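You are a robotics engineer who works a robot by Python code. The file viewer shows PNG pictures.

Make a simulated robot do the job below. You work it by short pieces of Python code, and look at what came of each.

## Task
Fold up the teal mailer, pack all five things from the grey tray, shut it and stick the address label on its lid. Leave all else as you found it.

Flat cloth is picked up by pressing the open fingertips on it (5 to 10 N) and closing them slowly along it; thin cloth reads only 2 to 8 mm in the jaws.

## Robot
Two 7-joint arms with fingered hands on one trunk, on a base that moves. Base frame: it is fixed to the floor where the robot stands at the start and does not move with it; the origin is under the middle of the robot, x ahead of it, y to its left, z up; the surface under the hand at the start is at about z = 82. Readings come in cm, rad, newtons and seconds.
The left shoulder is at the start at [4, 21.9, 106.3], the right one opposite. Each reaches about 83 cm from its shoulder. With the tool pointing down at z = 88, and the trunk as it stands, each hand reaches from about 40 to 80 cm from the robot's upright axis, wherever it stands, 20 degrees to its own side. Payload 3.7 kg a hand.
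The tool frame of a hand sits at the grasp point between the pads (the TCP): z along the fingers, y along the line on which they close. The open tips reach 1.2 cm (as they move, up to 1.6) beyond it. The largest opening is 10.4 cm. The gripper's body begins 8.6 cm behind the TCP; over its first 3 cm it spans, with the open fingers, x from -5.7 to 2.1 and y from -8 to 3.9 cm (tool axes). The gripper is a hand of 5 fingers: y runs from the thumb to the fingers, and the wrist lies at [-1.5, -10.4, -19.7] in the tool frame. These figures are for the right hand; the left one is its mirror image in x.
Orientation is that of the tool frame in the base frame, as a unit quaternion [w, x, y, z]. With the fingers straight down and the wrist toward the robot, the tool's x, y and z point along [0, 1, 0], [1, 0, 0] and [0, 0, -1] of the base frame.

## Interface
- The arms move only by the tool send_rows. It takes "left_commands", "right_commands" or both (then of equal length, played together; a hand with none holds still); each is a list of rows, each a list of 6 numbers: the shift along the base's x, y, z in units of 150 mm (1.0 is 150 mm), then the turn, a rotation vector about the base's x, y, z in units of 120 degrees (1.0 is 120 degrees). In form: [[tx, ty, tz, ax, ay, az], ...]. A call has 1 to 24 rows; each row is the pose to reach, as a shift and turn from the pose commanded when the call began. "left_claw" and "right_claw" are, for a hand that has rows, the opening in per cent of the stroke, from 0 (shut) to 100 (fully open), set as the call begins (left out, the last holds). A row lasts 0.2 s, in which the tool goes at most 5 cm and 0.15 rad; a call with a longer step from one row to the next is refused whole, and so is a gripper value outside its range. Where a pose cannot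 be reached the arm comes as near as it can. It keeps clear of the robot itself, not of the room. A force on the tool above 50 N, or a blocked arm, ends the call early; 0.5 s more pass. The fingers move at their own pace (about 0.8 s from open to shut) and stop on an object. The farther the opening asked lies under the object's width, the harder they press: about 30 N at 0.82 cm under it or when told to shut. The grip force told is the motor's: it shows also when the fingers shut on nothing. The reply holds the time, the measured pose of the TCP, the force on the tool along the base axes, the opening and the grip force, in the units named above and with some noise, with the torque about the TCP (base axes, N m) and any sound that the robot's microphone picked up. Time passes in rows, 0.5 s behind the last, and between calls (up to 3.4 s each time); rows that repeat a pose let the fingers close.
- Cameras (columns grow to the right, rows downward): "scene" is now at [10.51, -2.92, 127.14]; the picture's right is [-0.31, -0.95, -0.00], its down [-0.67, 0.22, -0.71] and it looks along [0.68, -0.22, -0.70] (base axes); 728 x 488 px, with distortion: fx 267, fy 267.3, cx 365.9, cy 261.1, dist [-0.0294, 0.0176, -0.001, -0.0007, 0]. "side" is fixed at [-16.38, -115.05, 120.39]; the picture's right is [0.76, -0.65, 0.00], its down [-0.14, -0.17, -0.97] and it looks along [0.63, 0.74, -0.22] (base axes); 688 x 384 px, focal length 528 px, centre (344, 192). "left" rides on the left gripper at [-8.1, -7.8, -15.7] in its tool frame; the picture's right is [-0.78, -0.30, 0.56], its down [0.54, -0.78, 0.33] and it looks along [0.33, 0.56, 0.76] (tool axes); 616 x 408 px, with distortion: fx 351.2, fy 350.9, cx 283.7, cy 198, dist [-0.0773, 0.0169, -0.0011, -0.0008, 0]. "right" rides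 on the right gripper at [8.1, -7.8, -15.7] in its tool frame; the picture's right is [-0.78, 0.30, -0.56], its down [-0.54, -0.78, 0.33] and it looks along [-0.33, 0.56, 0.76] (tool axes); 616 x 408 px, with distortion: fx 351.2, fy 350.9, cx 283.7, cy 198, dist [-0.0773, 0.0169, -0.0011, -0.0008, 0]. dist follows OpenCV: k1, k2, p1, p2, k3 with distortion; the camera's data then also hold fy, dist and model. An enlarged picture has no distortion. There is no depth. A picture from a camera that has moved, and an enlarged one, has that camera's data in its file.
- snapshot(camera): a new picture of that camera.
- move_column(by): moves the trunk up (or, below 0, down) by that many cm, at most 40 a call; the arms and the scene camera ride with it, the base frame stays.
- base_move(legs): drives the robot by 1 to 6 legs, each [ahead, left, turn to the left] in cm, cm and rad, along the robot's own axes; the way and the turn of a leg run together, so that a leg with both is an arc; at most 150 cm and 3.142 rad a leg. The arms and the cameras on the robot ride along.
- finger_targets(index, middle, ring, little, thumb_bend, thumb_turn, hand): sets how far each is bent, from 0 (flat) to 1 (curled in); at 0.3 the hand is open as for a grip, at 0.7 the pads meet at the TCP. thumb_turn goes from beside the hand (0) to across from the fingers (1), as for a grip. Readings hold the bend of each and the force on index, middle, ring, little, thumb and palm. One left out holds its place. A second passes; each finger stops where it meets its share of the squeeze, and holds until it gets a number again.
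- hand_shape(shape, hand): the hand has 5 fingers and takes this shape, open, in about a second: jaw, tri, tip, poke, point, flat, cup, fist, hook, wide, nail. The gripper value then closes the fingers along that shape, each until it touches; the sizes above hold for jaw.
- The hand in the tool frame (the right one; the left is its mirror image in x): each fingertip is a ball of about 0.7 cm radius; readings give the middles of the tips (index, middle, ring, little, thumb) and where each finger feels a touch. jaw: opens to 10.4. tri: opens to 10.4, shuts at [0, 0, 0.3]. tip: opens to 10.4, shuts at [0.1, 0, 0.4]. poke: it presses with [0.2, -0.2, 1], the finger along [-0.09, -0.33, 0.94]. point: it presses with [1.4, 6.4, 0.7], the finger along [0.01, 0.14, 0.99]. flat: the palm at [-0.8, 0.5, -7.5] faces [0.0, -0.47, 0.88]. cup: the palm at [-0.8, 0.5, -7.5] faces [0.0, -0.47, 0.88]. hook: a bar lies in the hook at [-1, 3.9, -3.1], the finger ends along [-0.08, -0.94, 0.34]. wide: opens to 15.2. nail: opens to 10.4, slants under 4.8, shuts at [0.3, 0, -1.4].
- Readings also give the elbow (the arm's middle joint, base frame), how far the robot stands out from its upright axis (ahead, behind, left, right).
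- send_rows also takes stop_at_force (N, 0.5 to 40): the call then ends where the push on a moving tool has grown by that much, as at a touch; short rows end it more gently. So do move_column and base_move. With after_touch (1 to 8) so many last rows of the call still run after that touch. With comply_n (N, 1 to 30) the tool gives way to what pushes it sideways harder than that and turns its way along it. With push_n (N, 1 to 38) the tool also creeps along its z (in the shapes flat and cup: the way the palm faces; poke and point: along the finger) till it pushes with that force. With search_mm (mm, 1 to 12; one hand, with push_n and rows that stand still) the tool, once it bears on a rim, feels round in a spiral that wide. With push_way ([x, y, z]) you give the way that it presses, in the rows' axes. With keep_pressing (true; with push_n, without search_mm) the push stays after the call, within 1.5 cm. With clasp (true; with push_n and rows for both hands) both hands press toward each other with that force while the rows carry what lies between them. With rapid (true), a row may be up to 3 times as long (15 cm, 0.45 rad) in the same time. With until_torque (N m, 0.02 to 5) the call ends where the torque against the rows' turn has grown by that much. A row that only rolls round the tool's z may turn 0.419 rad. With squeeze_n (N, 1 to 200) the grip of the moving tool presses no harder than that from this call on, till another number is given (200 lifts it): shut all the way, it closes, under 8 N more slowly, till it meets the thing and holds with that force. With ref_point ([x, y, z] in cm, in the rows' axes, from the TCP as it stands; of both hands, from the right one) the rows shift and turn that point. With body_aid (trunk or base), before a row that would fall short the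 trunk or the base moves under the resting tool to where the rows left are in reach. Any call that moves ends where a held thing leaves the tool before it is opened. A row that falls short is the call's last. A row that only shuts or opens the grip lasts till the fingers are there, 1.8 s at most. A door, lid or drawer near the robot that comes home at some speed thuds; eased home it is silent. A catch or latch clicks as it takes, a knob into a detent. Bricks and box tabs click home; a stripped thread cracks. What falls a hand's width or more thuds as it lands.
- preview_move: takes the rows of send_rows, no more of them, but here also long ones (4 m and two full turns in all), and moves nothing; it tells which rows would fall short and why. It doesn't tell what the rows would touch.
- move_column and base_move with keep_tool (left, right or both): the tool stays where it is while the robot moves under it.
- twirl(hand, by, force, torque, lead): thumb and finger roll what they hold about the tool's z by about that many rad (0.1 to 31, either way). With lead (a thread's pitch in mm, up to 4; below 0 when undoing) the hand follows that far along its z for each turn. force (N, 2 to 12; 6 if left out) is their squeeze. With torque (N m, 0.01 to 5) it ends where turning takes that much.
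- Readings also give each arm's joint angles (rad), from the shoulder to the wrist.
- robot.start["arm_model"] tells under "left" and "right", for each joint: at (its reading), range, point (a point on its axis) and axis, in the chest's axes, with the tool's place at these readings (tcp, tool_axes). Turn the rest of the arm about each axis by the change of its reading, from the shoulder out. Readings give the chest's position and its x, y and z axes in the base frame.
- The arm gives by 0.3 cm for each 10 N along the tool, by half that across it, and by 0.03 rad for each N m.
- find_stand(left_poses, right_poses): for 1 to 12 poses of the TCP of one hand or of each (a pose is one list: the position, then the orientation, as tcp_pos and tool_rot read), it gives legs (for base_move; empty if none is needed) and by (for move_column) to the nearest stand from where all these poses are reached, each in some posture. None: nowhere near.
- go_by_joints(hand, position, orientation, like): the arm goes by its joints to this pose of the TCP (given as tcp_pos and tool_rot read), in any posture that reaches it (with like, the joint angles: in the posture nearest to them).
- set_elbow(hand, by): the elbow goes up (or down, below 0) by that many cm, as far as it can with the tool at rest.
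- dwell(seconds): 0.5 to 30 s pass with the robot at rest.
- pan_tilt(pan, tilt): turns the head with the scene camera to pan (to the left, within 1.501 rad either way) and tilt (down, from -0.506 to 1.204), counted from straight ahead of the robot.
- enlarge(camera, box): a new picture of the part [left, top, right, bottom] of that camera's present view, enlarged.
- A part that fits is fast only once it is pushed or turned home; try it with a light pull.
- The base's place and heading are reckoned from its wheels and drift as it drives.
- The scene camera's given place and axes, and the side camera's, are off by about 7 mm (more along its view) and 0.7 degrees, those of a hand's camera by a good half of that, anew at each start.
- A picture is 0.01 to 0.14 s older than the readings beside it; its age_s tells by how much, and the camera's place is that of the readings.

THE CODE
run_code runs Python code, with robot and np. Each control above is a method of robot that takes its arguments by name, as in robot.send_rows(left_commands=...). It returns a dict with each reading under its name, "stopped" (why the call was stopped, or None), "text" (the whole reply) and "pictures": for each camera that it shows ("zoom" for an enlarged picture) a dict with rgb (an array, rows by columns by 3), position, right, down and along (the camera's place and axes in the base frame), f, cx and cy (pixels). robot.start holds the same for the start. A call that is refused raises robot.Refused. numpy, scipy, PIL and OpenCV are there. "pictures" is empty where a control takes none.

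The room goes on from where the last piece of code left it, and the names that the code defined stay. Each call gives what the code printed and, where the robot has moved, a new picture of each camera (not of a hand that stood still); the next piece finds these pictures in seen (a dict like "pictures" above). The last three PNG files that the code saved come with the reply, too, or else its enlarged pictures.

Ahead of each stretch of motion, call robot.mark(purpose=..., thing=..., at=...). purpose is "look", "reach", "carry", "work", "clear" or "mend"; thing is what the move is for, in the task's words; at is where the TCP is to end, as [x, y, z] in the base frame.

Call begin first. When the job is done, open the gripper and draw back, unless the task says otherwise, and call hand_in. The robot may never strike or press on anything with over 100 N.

Request:
begin()

```text
The code runs in /workdir/runs/start0.
time_s: 0.0
left_tcp_pos: [58.91, 2.88, 104.7]
left_tool_rot: [0.0, 0.706, 0.708, -0.001]
left_ft_force: [-0.6, -0.2, -1.0]
left_torque: [0.01, 0.03, 0.01]
left_width: 10.36
left_gripper_force: 0.1
left_shape: jaw
left_bend: [0.3, 0.3, 0.3, 0.3, 0.3, 0.97]
left_finger forces: [0.1, 0.0, 0.0, 0.0, 0.1, 0.0]
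left_fingertips: [[-0.57, 5.8, 0.26], [1.09, 5.96, 0.4], [2.8, 6.05, -0.03], [4.37, 5.71, -1.81], [0.05, -5.94, 0.23]]
left_joint angles: [1.613, 0.171, -0.983, 1.3, 0.857, -1.784, 0.867]
left_elbow: [35.36, 25.91, 108.53]
right_tcp_pos: [36.06, -33.47, 105.25]
right_tool_rot: [0.0, 0.707, 0.707, 0.001]
right_ft_force: [0.2, -0.4, -0.7]
right_torque: [0.04, 0.02, 0.0]
right_width: 10.35
right_gripper_force: 0.1
right_shape: jaw
right_bend: [0.3, 0.3, 0.3, 0.3, 0.3, 0.97]
right_finger forces: [0.0, 0.0, 0.0, 0.0, 0.0, 0.0]
right_fingertips: [[0.6, 5.8, 0.31], [-1.11, 5.92, 0.37], [-2.88, 5.89, -0.01], [-4.37, 5.73, -1.86], [0.0, -5.98, 0.25]]
right_joint angles: [0.262, 1.895, 0.298, 2.197, 1.758, -1.314, 0.71]
right_elbow: [2.99, -52.01, 117.31]
trunk travel left (down, up): [-30.0, 17.1]
robot x, y, heading: [-0.01, -0.13, 0.0]
stands out: [66.5, 39.9, 33.2, 59.6]
chest position: [0.14, -0.12, 106.18]
chest axes: [[1.0, 0.0, -0.0013], [0.0, 1.0, 0.0016], [0.0013, -0.0016, 1.0]]
head pan, tilt: [-0.314, 0.773]
at 0 s; pictures: scene, right, left, side
```

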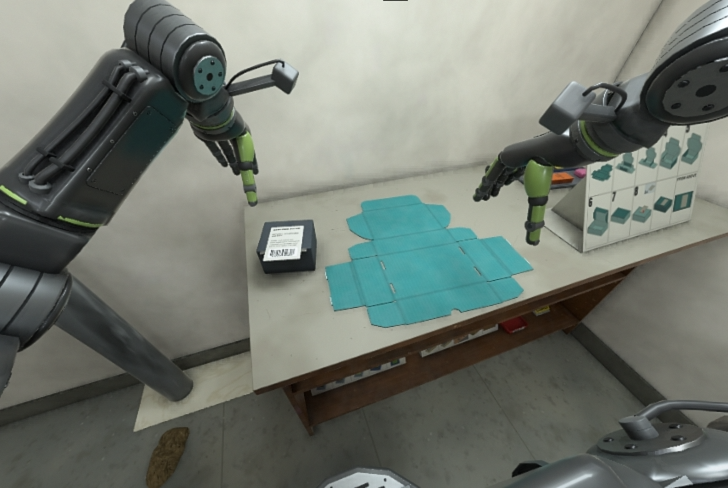

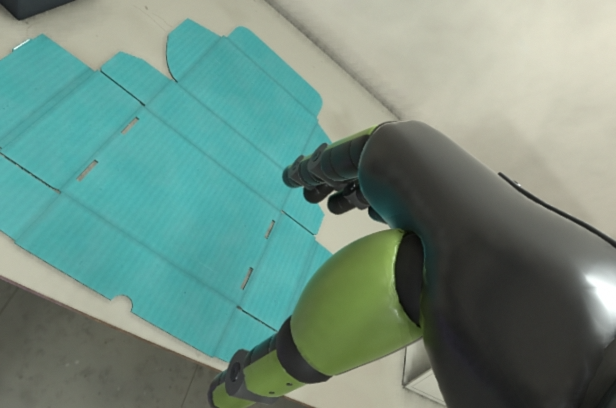

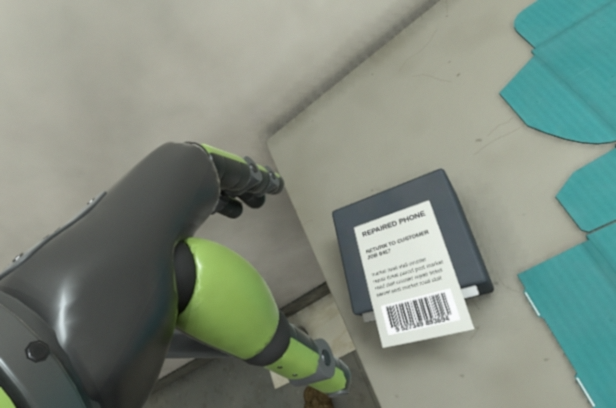

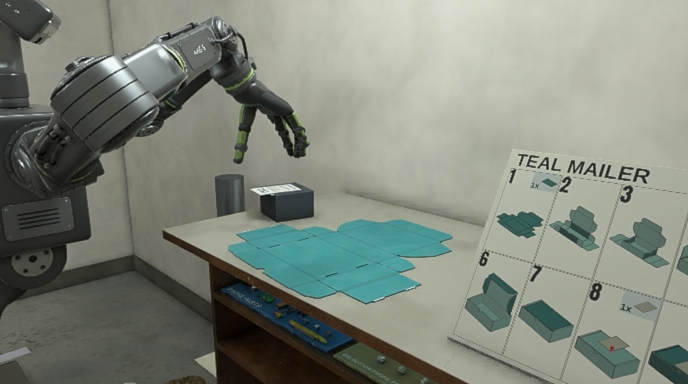

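```python
import json
print(robot.start.keys())
print(robot.start['text'] if 'text' in robot.start else '')
print(robot.start['arm_model'])
for k,v in robot.start['pictures'].items():
    print(k,{a:(b if a!='rgb' else b.shape) for a,b in v.items()})
r=robot.enlarge(camera='side',box=[440,140,688,384])
r=robot.enlarge(camera='scene',box=[540,110,728,260])
r=robot.enlarge(camera='scene',box=[310,180,550,340])
print(r.keys())
```

```text
dict_keys(['stopped', 'text', 'time_s', 'left_tcp_pos', 'left_tool_rot', 'left_ft_force', 'left_torque', 'left_width', 'left_gripper_force', 'left_shape', 'left_bend', 'left_finger forces', 'left_fingertips', 'left_joint angles', 'left_elbow', 'right_tcp_pos', 'right_tool_rot', 'right_ft_force', 'right_torque', 'right_width', 'right_gripper_force', 'right_shape', 'right_bend', 'right_finger forces', 'right_fingertips', 'right_joint angles', 'right_elbow', 'trunk travel left (down, up)', 'robot x, y, heading', 'stands out', 'chest position', 'chest axes', 'head pan, tilt', 'pictures', 'arm_model'])
time_s: 0.0
left_tcp_pos: [58.91, 2.88, 104.7]
left_tool_rot: [0.0, 0.706, 0.708, -0.001]
left_ft_force: [-0.6, -0.2, -1.0]
left_torque: [0.01, 0.03, 0.01]
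left_width: 10.36
left_gripper_force: 0.1
left_shape: jaw
left_bend: [0.3, 0.3, 0.3, 0.3, 0.3, 0.97]
left_finger forces: [0.1, 0.0, 0.0, 0.0, 0.1, 0.0]
left_fingertips: [[-0.57, 5.8, 0.26], [1.09, 5.96, 0.4], [2.8, 6.05, -0.03], [4.37, 5.71, -1.81], [0.05, -5.94, 0.23]]
left_joint angles: [1.613, 0.171, -0.983, 1.3, 0.857, -1.784, 0.867]
left_elbow: [35.36, 25.91, 108.53]
right_tcp_pos: [36.06, -33.47, 105.25]
right_tool_rot: [0.0, 0.707, 0.707, 0.001]
right_ft_force: [0.2, -0.4, -0.7]
right_torque: [0.04, 0.02, 0.0]
right_width: 10.35
right_gripper_force: 0.1
right_shape: jaw
right_bend: [0.3, 0.3, 0.3, 0.3, 0.3, 0.97]
right_finger forces: [0.0, 0.0, 0.0, 0.0, 0.0, 0.0]
right_fingertips: [[0.6, 5.8, 0.31], [-1.11, 5.92, 0.37], [-2.88, 5.89, -0.01], [-4.37, 5.73, -1.86], [0.0, -5.98, 0.25]]
right_joint angles: [0.262, 1.895, 0.298, 2.197, 1.758, -1.314, 0.71]
right_elbow: [2.99, -52.01, 117.31]
trunk travel left (down, up): [-30.0, 17.1]
robot x, y, heading: [-0.01, -0.13, 0.0]
stands out: [66.5, 39.9, 33.2, 59.6]
chest position: [0.14, -0.12, 106.18]
chest axes: [[1.0, 0.0, -0.0013], [0.0, 1.0, 0.0016], [0.0013, -0.0016, 1.0]]
head pan, tilt: [-0.314, 0.773]
{'left': {'at': [1.61216, 0.17104, -0.98332, 1.29992, 0.85713, -1.7846, 0.86813], 'range': [[-1.15192, 2.96706], [-0.40143, 2.56563], [-2.56563, 2.56563], [0.03491, 2.51327], [-2.86234, 2.86234], [-2.00713, 2.00713], [-3.00197, 3.00197]], 'point': [[3.87, 15.24, 0.04], [3.87, 22.09, 0.03], [13.24, 23.71, 0.42], [35.33, 25.85, 2.47], [40.7, 19.65, 7.42], [48.21, 4.84, 18.41], [51.52, 4.83, 14.02]], 'axis': [[0.0, -1.0, 0.0016], [-0.0427, 0.0016, 0.9991], [-0.9845, -0.1702, -0.0418], [0.1297, -0.5475, -0.8267], [-0.377, 0.7439, -0.5518], [-0.6083, -0.6481, -0.4581], [-0.6025, 0.0014, 0.7981]], 'slides': [False, False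, False, False, False, False, False], 'tcp': [58.67, 3.3, -1.3], 'tool_axes': [[-0.0011, 1.0, -0.0026], [1.0, 0.0011, 0.0009], [0.0009, -0.0026, -1.0]]}, 'right': {'at': [0.26215, 1.89543, 0.29793, 2.19702, 1.75842, -1.31371, 0.71052], 'range': [[-1.15192, 2.96706], [-0.40143, 2.56563], [-2.56563, 2.56563], [0.03491, 2.51327], [-2.86234, 2.86234], [-2.00713, 2.00713], [-3.00197, 3.00197]], 'point': [[3.87, -14.89, 0.09], [3.87, -21.74, 0.1], [3.08, -30.75, 3.04], [2.93, -51.6, 10.95], [10.71, -47.1, 14.29], [25.4, -34.52, 19.02], [28.72, -34.53, 14.64]], 'axis': [[0.0, -1.0, 0.0016], [-0.9655, -0.0004, -0.2604], [-0.083, -0.9473, 0.3095], [-0.5194, 0.3062, 0.7978], [0.7378, 0.6318, 0.2378], [0.5205, -0.7567, 0.3955], [0.6033, -0.0019, -0.7975]], 'slides': [False, False, False, False, False, False, False], 'tcp': [35.88, -33.07, -0.69], 'tool_axes': [[-0.0005, 1.0, -0.0027], [1.0, 0.0005, 0.0018], [0.0018, -0.0027, -1.0]]}}
scene {'position': array([ 10.51,  -2.92, 127.14]), 'right': array([-0.3083, -0.9513, -0.0012]), 'down': array([-0.6652,  0.2165, -0.7146]), 'along': array([ 0.68  , -0.2195, -0.6996]), 'f': 267.0, 'cx': 365.9, 'cy': 261.1, 'fy': 267.3, 'dist': array([-0.0294,  0.0176, -0.001 , -0.0007,  0.    ]), 'model': 'radial', 'age_s': 0.116, 'rgb': (488, 728, 3)}
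right {'position': array([ 28.36, -25.31, 121.07]), 'right': array([ 0.2946, -0.7765,  0.557 ]), 'down': array([-0.7778, -0.5335, -0.3323]), 'along': array([ 0.5552, -0.3353, -0.7611]), 'f': 351.2, 'cx': 283.7, 'cy': 198.0, 'fy': 350.9, 'dist': array([-0.0773,  0.0169, -0.0011, -0.0008,  0.    ]), 'model': 'radial', 'age_s': 0.111, 'rgb': (408, 616, 3)}
left {'position': array([ 51.18,  -5.25, 120.61]), 'right': array([-0.2948, -0.7765, -0.5569]), 'down': array([-0.7775,  0.5336, -0.3326]), 'along': array([ 0.5554,  0.3349, -0.7611]), 'f': 351.2, 'cx': 283.7, 'cy': 198.0, 'fy': 350.9, 'dist': array([-0.0773,  0.0169, -0.0011, -0.0008,  0.    ]), 'model': 'radial', 'age_s': 0.119, 'rgb': (408, 616, 3)}
side {'position': array([ -16.38, -115.05,  120.39]), 'right': array([ 0.76, -0.65,  0.  ]), 'down': array([-0.1448, -0.1693, -0.9749]), 'along': array([ 0.6336,  0.7409, -0.2227]), 'f': 527.5, 'cx': 344.0, 'cy': 192.0, 'age_s': 0.113, 'rgb': (384, 688, 3)}
dict_keys(['stopped', 'text', '3.00 times; it has an f, cx and cy of its own', 'pictures'])
at 0 s; pictures: 002_zoom.png, 003_zoom.png, 004_zoom.png
```

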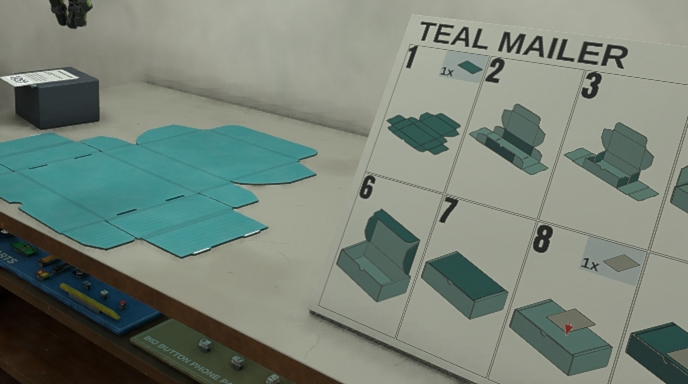

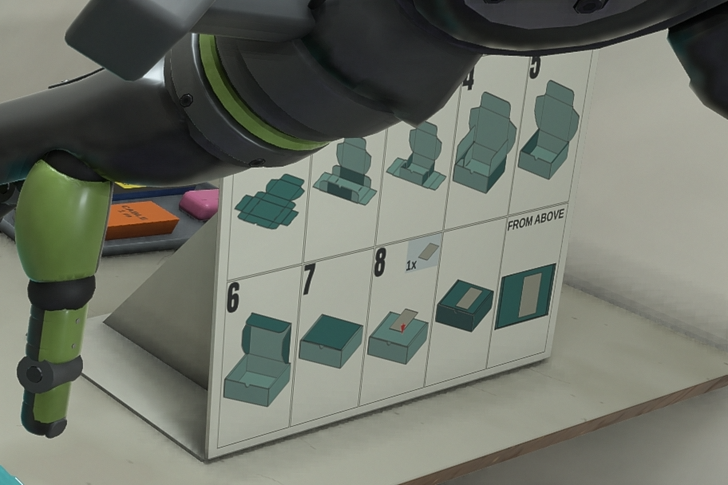

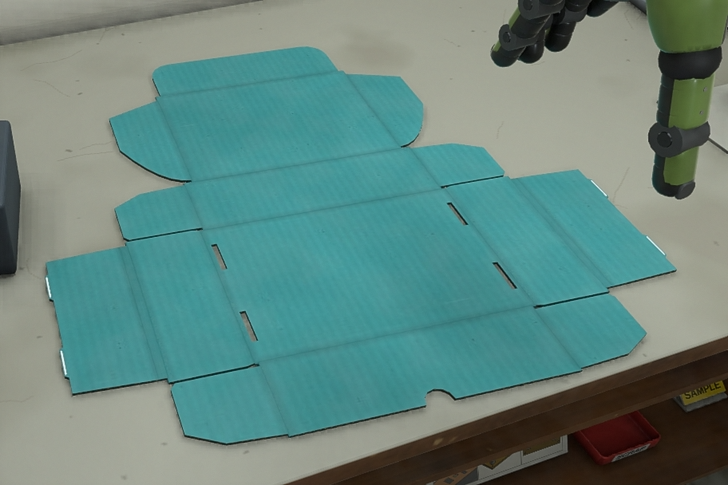

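```python
from PIL import Image
r=robot.enlarge(camera='side',box=[480,160,688,276])
r=robot.enlarge(camera='side',box=[460,250,688,384])
r=robot.enlarge(camera='scene',box=[610,115,710,182])
```

```text
at 0 s; pictures: 005_zoom.png, 006_zoom.png, 007_zoom.png
```

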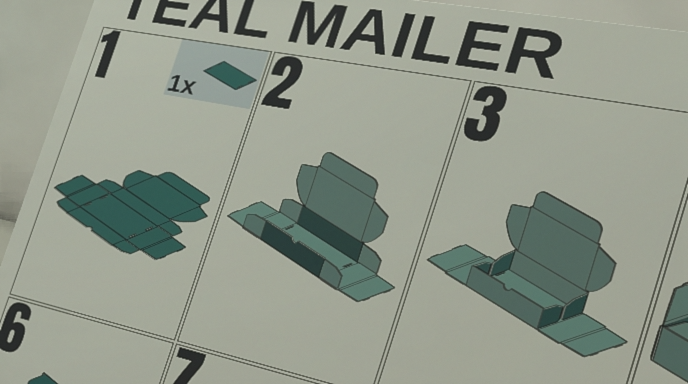

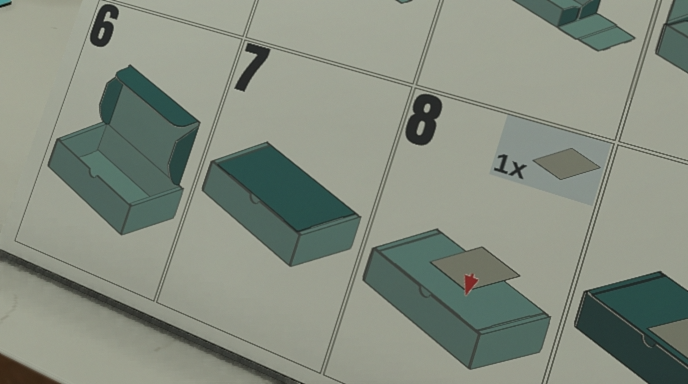

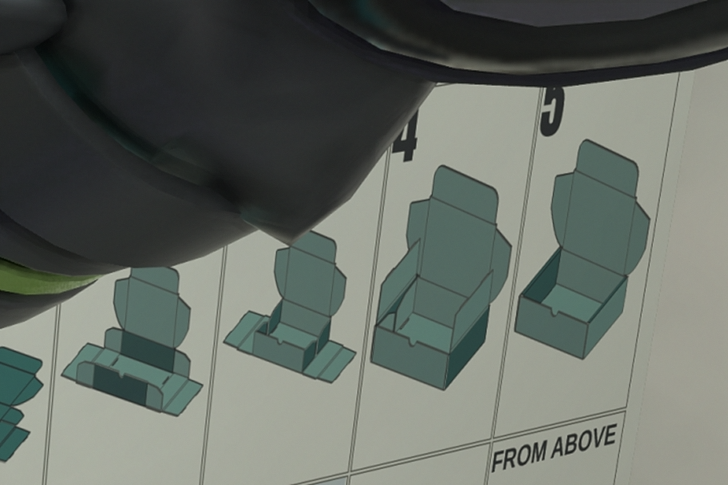

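```python
r=robot.enlarge(camera='scene',box=[585,175,705,255])
r=robot.enlarge(camera='scene',box=[500,140,620,220])
r=robot.enlarge(camera='scene',box=[230,205,350,285])
```

```text
at 0 s; pictures: 008_zoom.png, 009_zoom.png, 010_zoom.png
```

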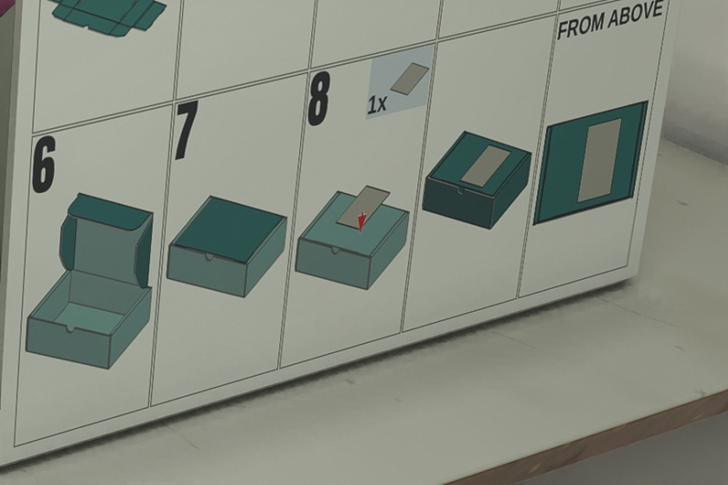

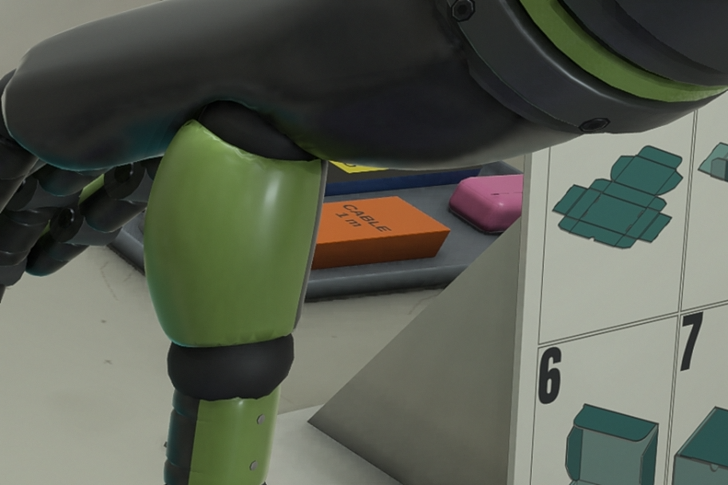

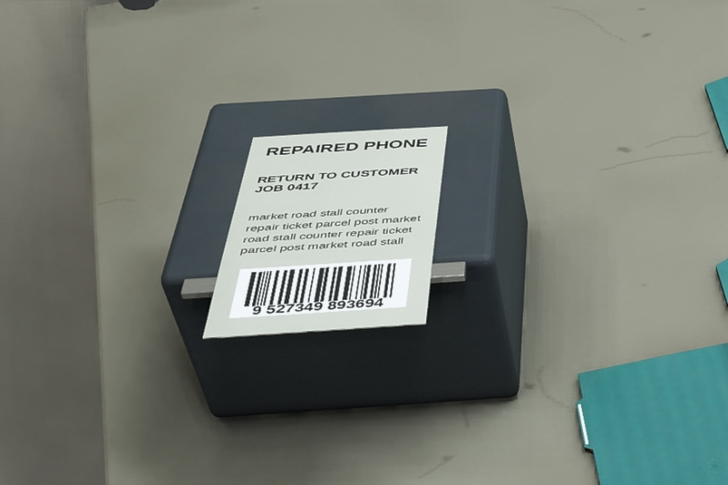

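```python
import cv2, numpy as np
from PIL import Image
from scipy.spatial.transform import Rotation as Rot
np.set_printoptions(precision=2,suppress=True,linewidth=160)
def camK(p):
    K=np.array([[p['f'],0,p['cx']],[0,p.get('fy',p['f']),p['cy']],[0,0,1.]])
    d=np.array(p.get('dist',np.zeros(5)),float)
    R=np.array([p['right'],p['down'],p['along']],float)
    return K,d,R,np.array(p['position'],float)
def proj(p,P):
    K,d,R,c=camK(p)
    P=np.atleast_2d(np.array(P,float))
    X=(P-c)@R.T
    uv,_=cv2.projectPoints(X.reshape(-1,1,3),np.zeros(3),np.zeros(3),K,d)
    return uv.reshape(-1,2)
def ray(p,uv):
    K,d,R,c=camK(p)
    n=cv2.undistortPoints(np.array(uv,float).reshape(-1,1,2),K,d).reshape(-1,2)
    v=np.c_[n,np.ones(len(n))]@R
    return c,v/np.linalg.norm(v,axis=1,keepdims=True)
def onz(p,uv,z):
    c,v=ray(p,uv)
    return c+v*((z-c[2])/v[:,2])[:,None]
def tri(obs):
    A=np.zeros((3,3));b=np.zeros(3);L=[]
    for p,uv in obs:
        c,v=ray(p,uv);v=v[0];M=np.eye(3)-np.outer(v,v);A+=M;b+=M@c;L.append((c,M))
    X=np.linalg.solve(A,b)
    return X,[round(float(np.linalg.norm(M@(X-c))),2) for c,M in L]
def ortho(p,z,x0,x1,y0,y1,s=15,grid=5):
    # picture: up=+x, right=-y
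    xs=np.arange(x1,x0,-1/s); ys=np.arange(y1,y0,-1/s)
    X,Y=np.meshgrid(xs,ys,indexing='ij')
    uv=proj(p,np.c_[X.ravel(),Y.ravel(),np.full(X.size,z)]).reshape(X.shape+(2,)).astype(np.float32)
    im=cv2.remap(np.ascontiguousarray(p['rgb']),uv[...,0],uv[...,1],cv2.INTER_CUBIC)
    if grid:
        for x in np.arange(np.ceil(x0/grid)*grid,x1,grid):
            r=int((x1-x)*s); cv2.line(im,(0,r),(12,r),(255,255,0),1); cv2.putText(im,str(int(x)),(14,r+4),0,0.4,(255,255,0),1)
            for y in np.arange(np.ceil(y0/grid)*grid,y1,grid):
                cv2.circle(im,(int((y1-y)*s),r),1,(255,0,0),-1)
        for y in np.arange(np.ceil(y0/grid)*grid,y1,grid):
            c=int((y1-y)*s); cv2.line(im,(c,0),(c,12),(255,255,0),1); cv2.putText(im,str(int(y)),(c-10,24),0,0.4,(255,255,0),1)
    return im
def save(im,n): Image.fromarray(im).save(n)
S0=robot.start['pictures']
zs=robot.enlarge(camera='scene',box=[310,180,550,340])['pictures']['zoom']
zr=robot.enlarge(camera='right',box=[0,0,616,408])['pictures']['zoom']
zd=robot.enlarge(camera='side',box=[215,180,475,325])['pictures']['zoom']
save(ortho(zs,82,28,82,-48,8,s=18),'a.png')
save(ortho(S0['right'],82,28,82,-48,8,s=18),'b.png')
save(zd['rgb'],'c.png')
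```

```text
at 0 s; pictures: a.png, b.png, c.png
```

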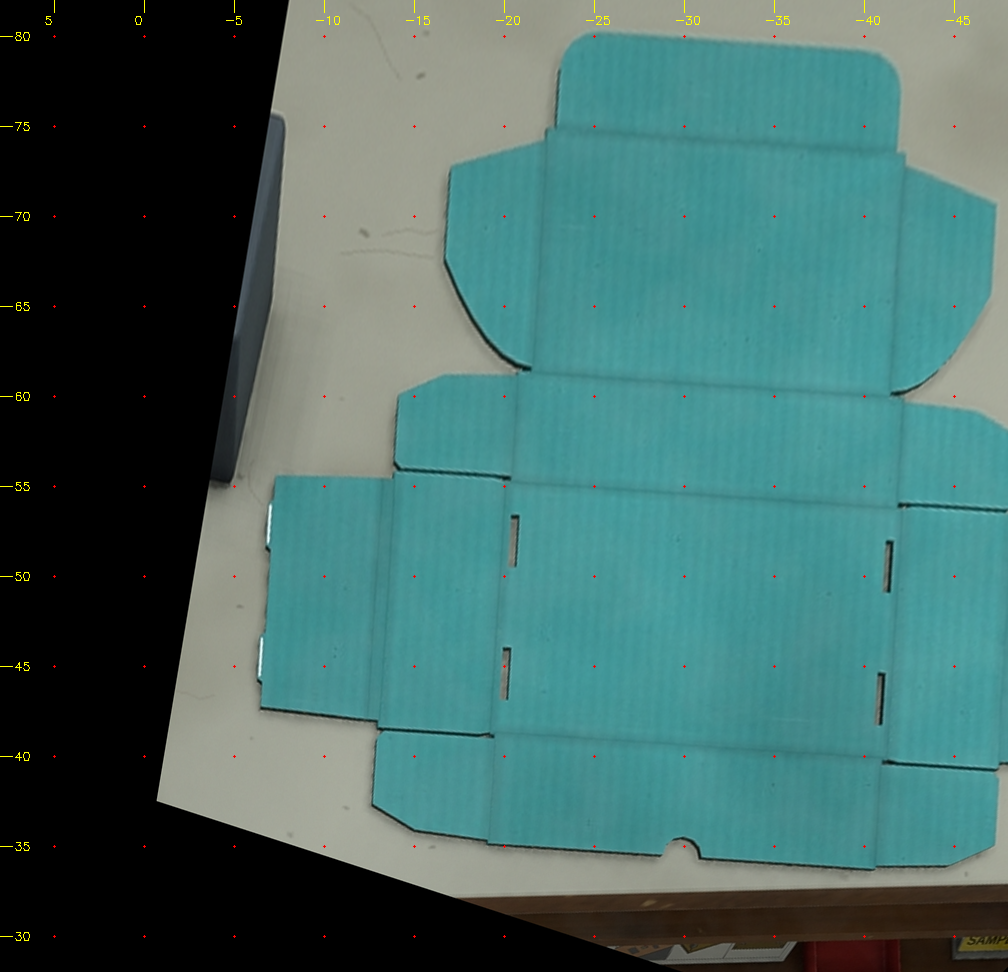

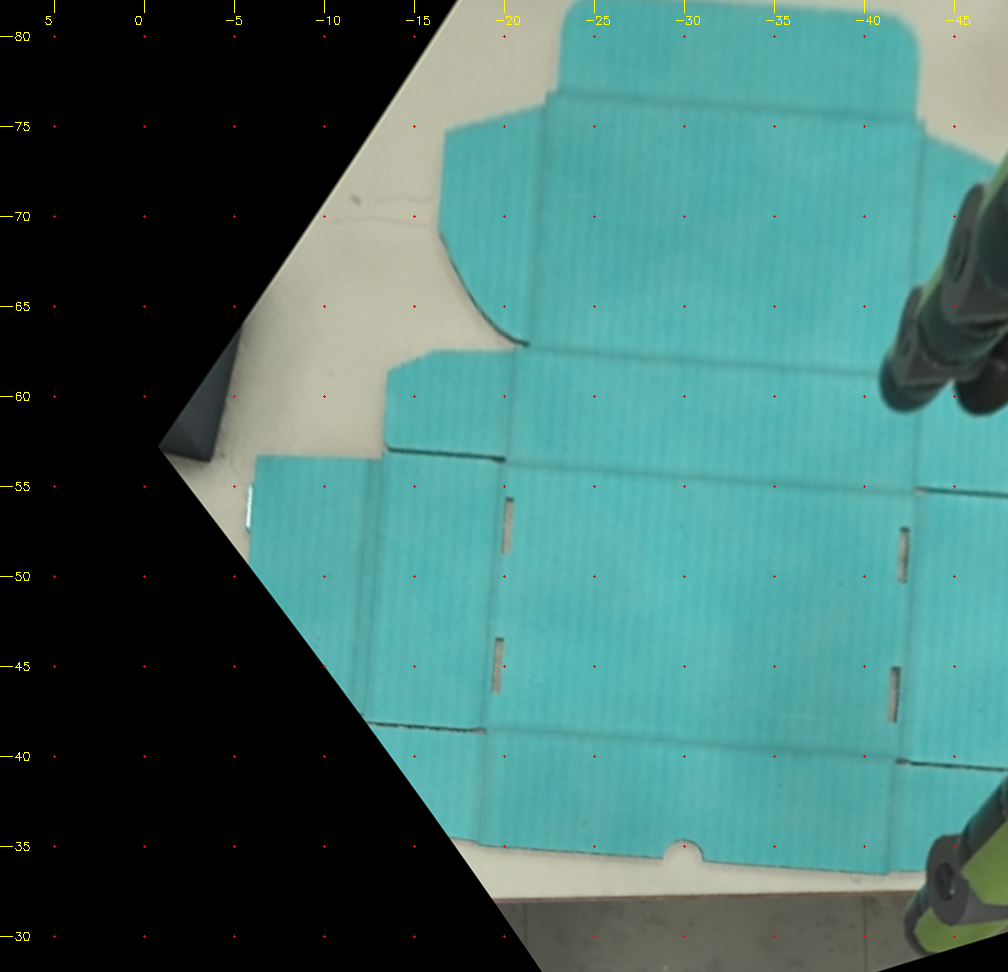

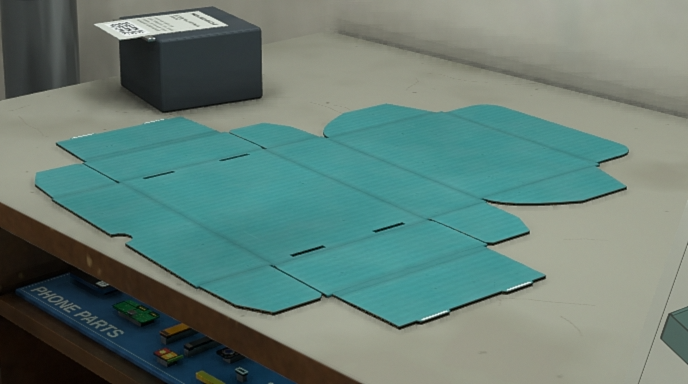

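```python
r=robot.enlarge(camera='side',box=[315,250,430,314])
r=robot.enlarge(camera='side',box=[220,215,335,279])
r=robot.enlarge(camera='side',box=[345,205,460,269])
```

```text
at 0 s; pictures: 014_zoom.png, 015_zoom.png, 016_zoom.png
```

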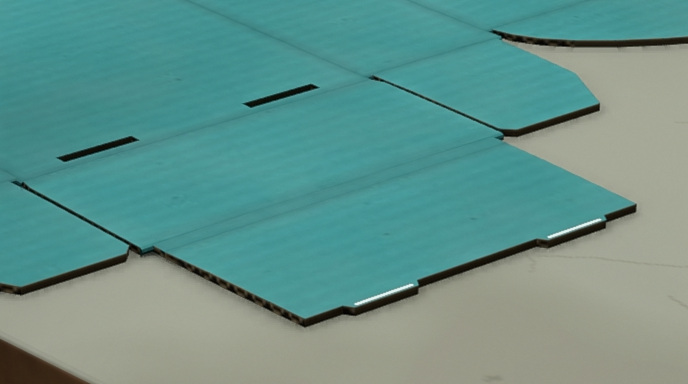

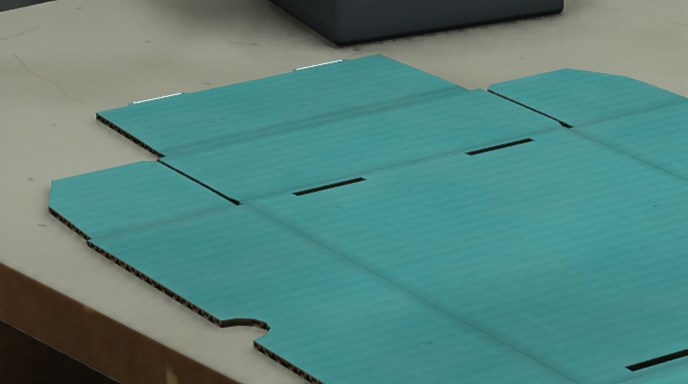

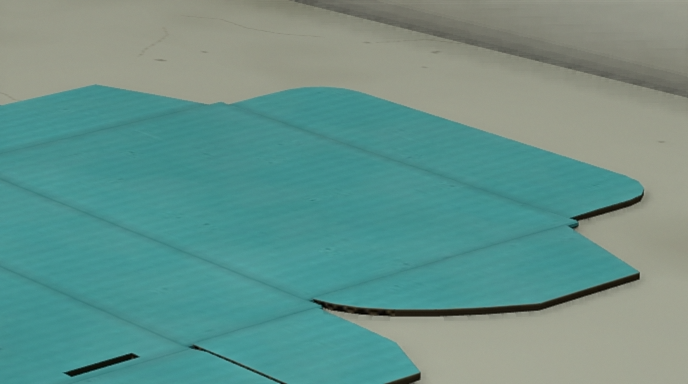

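```python
def zoom(cam,box): return robot.enlarge(camera=cam,box=[int(b) for b in box])['pictures']['zoom']
def orth_pts(x0,x1,y0,y1,s,z):
    xs=x1-np.arange(int((x1-x0)*s))/s; ys=y1-np.arange(int((y1-y0)*s))/s
    X,Y=np.meshgrid(xs,ys,indexing='ij')
    return np.c_[X.ravel(),Y.ravel(),np.full(X.size,z)],X.shape
def mosaic(ps,z,x0,x1,y0,y1,s):
    P,sh=orth_pts(x0,x1,y0,y1,s,z)
    out=np.zeros(sh+(3,),np.uint8)
    for p in ps:
        K,d,R,c=camK(p)
        X=(P-c)@R.T
        if np.any(d): uv=proj(p,P)
        else: uv=X[:,:2]/X[:,2:]*[K[0,0],K[1,1]]+[K[0,2],K[1,2]]
        uv=uv.reshape(sh+(2,)).astype(np.float32)
        h,w=p['rgb'].shape[:2]
        m=(uv[...,0]>2)&(uv[...,0]<w-3)&(uv[...,1]>2)&(uv[...,1]<h-3)&(X[:,2].reshape(sh)>0)
        im=cv2.remap(np.ascontiguousarray(p['rgb']),uv[...,0],uv[...,1],cv2.INTER_CUBIC)
        out[m]=im[m]
    return out
def gridify(im,x0,x1,y0,y1,s,grid=5):
    im=im.copy()
    for x in np.arange(np.ceil(x0/grid)*grid,x1,grid):
        r=int(round((x1-x)*s)); cv2.line(im,(0,r),(12,r),(255,255,0),1); cv2.putText(im,str(int(x)),(14,r+4),0,0.4,(255,255,0),1)
        for y in np.arange(np.ceil(y0/grid)*grid,y1,grid):
            cv2.circle(im,(int(round((y1-y)*s)),r),1,(255,0,0),-1)
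    for y in np.arange(np.ceil(y0/grid)*grid,y1,grid):
        c=int(round((y1-y)*s)); cv2.line(im,(c,0),(c,12),(255,255,0),1); cv2.putText(im,str(int(y)),(c-10,24),0,0.4,(255,255,0),1)
    return im
Zs=[S0['scene']]+[zoom('scene',b) for b in ([315,185,445,272],[420,185,550,272],[315,250,445,337],[420,240,550,327])]
Zr=[S0['right']]+[zoom('right',b) for b in ([0,0,210,140],[150,10,360,150],[0,120,210,260],[150,130,360,270],[90,250,300,390])]
Zl=[S0['left']]+[zoom('left',b) for b in ([410,0,616,136],[410,130,616,266],[410,270,616,406])]
Zd=[S0['side']]+[zoom('side',b) for b in ([315,250,430,314],[220,215,335,279],[345,205,460,269],[280,205,395,269],[240,250,355,314])]
ext=(28,84,-58,-2)
Os={n:mosaic(ps,82,*ext,18) for n,ps in dict(scene=Zs,right=Zr,left=Zl,side=Zd).items()}
for n in ['scene','right','side']: save(gridify(Os[n],*ext,18),n+'.png')
```

```text
at 0 s; pictures: scene.png, right.png, side.png
```

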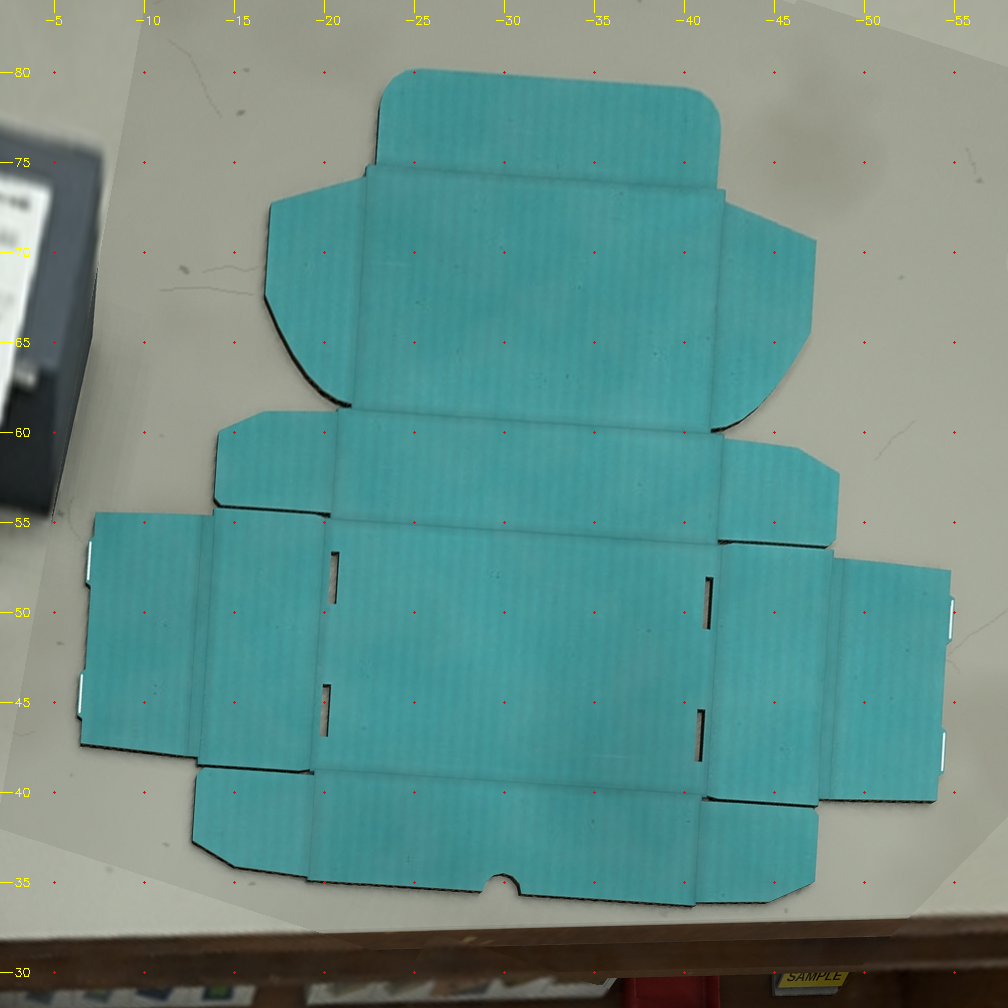

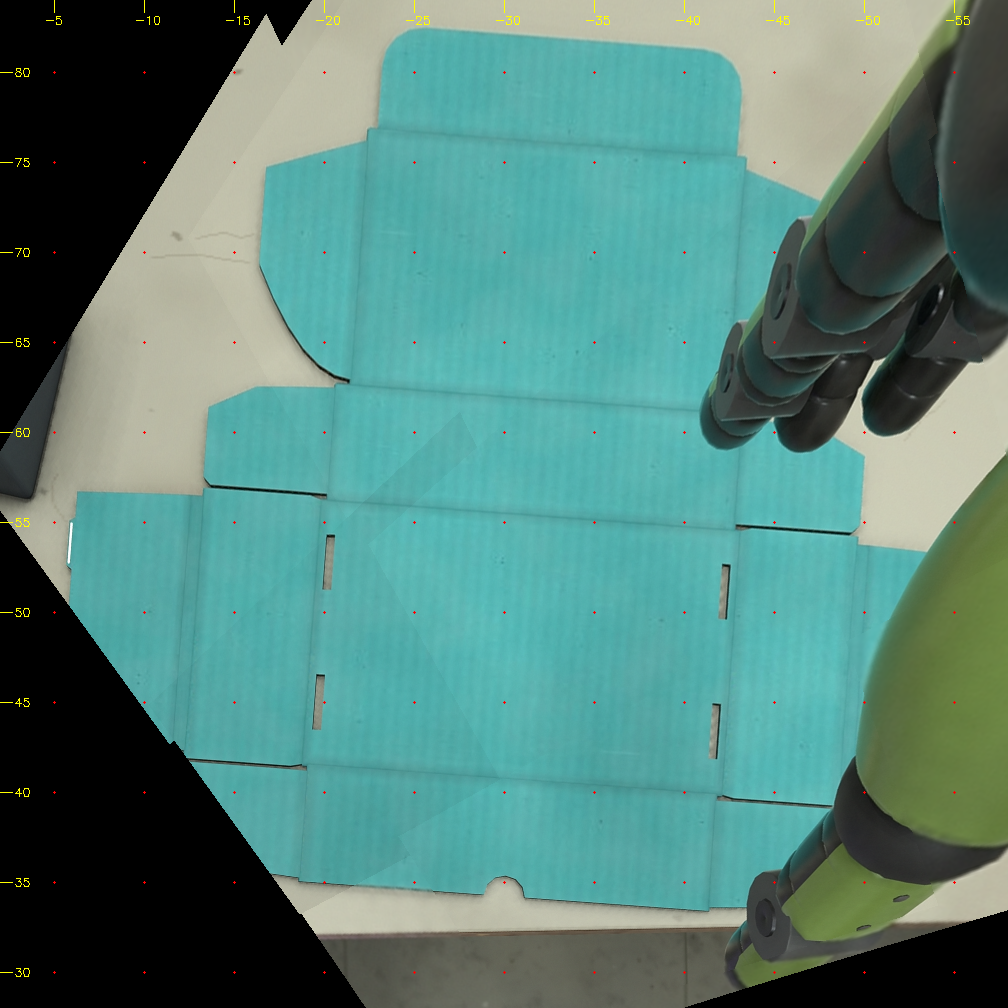

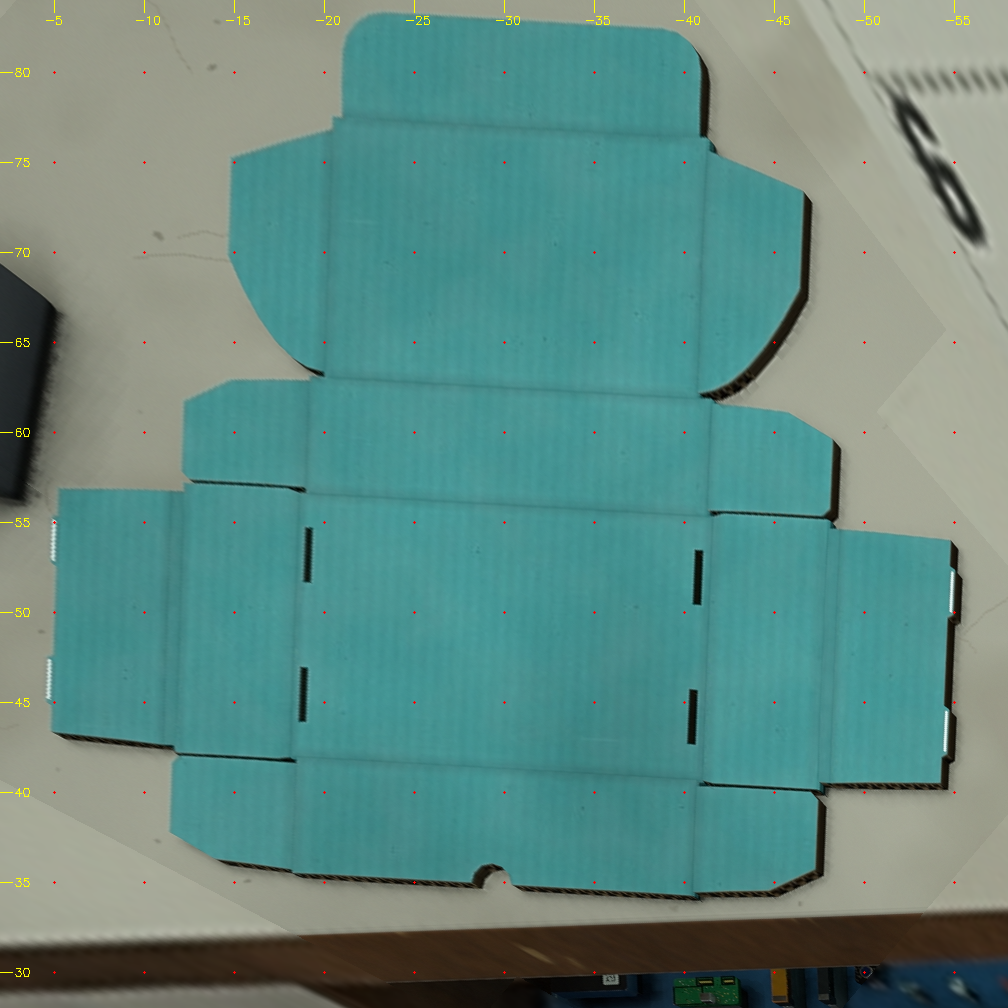

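```python
from scipy.optimize import least_squares
F={'scene':dict(FL=(334.5,578),NL=(326,710.5),FR=(709,603),NR=(700,735),lidL=(368,166),lidR=(725,190),dL=(271,203),dR=(816,240),iLf=(95,513),iLn=(81,743),iRf=(951,570),iRn=(936,799),eL1=(263,411),eL2=(218,433),eR1=(797,448),eR2=(839,473),fL=(307,878),fR=(695,904)),
'right':dict(FL=(329,562),NL=(318.5,702),FR=(724.5,591.5),NR=(714.5,731),lidL=(369,128),lidR=(746,157),dL=(266,167),iLf=(77,491),eL1=(256,387),eL2=(209,408),eR2=(864,456),fL=(299,881),fR=(709,911)),
'side':dict(FL=(308,555),NL=(303,694),FR=(698,577),NR=(692,717),lidL=(333,117),lidR=(709,138),dL=(232,157),dR=(804,191),iLf=(59,489),iLn=(52,731),iRf=(950,540),iRn=(941,783),eL1=(231,380),eL2=(184,401),eR1=(790,412),eR2=(833,439),fL=(293,872),fR=(695,894))}
def tipsW(r,h):
    q=r[h+'_tool_rot'];R=Rot.from_quat([q[1],q[2],q[3],q[0]])
    return np.array(r[h+'_tcp_pos'])+R.apply(np.array(r[h+'_fingertips']))
for h in ['left','right']:
    T=tipsW(robot.start,h);print(h,T)
    for c in ['scene','side',h]: print(c,proj(S0[c],T).round(0).tolist())
z1=zoom('side',[222,120,318,174]); z2=zoom('scene',[460,170,570,250]); z3=zoom('right',[260,130,380,220])
def mark(p,P,r=0.7,col=(255,0,0)):
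    im=p['rgb'].copy();K,d,R,c=camK(p)
    for X,uv in zip(np.atleast_2d(P),proj(p,P)):
        cv2.circle(im,(int(round(uv[0])),int(round(uv[1]))),max(1,int(r*K[0,0]/np.linalg.norm(X-c))),col,1)
    return im
save(mark(z1,tipsW(robot.start,'left')),'a.png');save(mark(z2,tipsW(robot.start,'right')),'b.png');save(mark(z3,tipsW(robot.start,'right')),'c.png')
```

```text
left [[ 64.71   2.33 104.43]
 [ 64.87   3.99 104.29]
 [ 64.95   5.7  104.72]
 [ 64.61   7.27 106.5 ]
 [ 52.97   2.91 104.48]]
scene [[254.0, 165.0], [246.0, 166.0], [236.0, 165.0], [223.0, 158.0], [252.0, 195.0]]
side [[289.0, 132.0], [286.0, 132.0], [283.0, 130.0], [279.0, 123.0], [250.0, 135.0]]
left [[270.0, 181.0], [252.0, 194.0], [228.0, 204.0], [193.0, 213.0], [329.0, 376.0]]
right [[ 41.86 -32.87 104.95]
 [ 41.98 -34.58 104.89]
 [ 41.95 -36.35 105.26]
 [ 41.79 -37.84 107.11]
 [ 30.08 -33.47 104.99]]
scene [[481.0, 191.0], [489.0, 189.0], [499.0, 186.0], [511.0, 174.0], [537.0, 233.0]]
side [[296.0, 154.0], [302.0, 155.0], [308.0, 154.0], [311.0, 146.0], [244.0, 161.0]]
right [[297.0, 181.0], [317.0, 194.0], [340.0, 207.0], [376.0, 212.0], [238.0, 378.0]]
at 0 s; pictures: a.png, b.png, c.png
```

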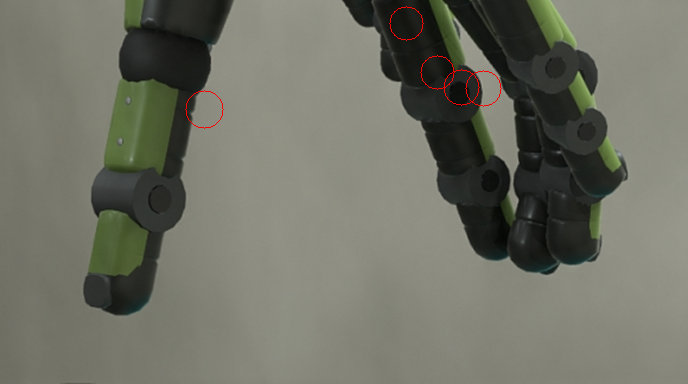

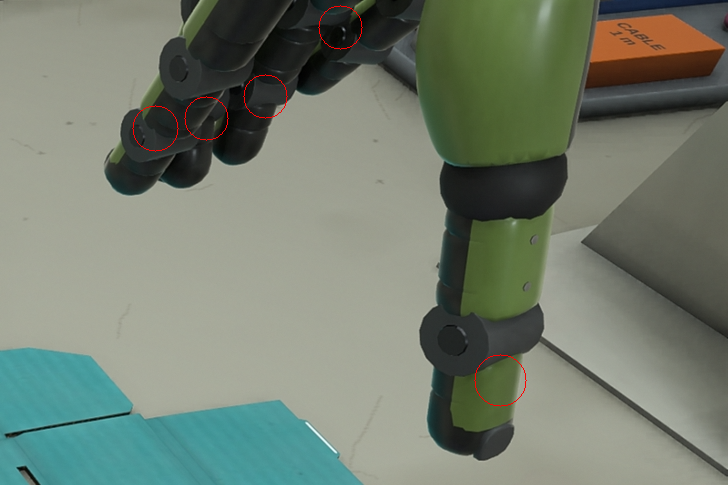

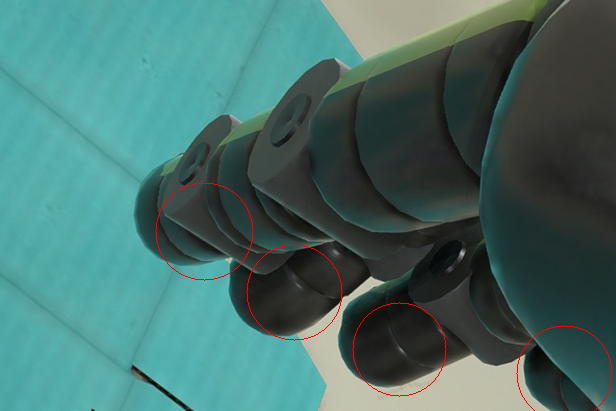

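```python
z4=zoom('scene',[190,135,300,215]); z5=zoom('left',[190,140,310,220]); z6=zoom('left',[270,325,390,405]); z7=zoom('right',[180,327,300,407])
save(gridify(Os['left'],*ext,18),'a.png')
save(mark(z4,tipsW(robot.start,'left')),'b.png')
save(np.vstack([mark(z5,tipsW(robot.start,'left'))[:408],mark(z6,tipsW(robot.start,'left'))[:408],mark(z7,tipsW(robot.start,'right'))[:408]]),'c.png')
print(z5['rgb'].shape,z6['rgb'].shape,z7['rgb'].shape)
```

```text
(411, 616, 3) (411, 616, 3) (411, 616, 3)
at 0 s; pictures: a.png, b.png, c.png
```

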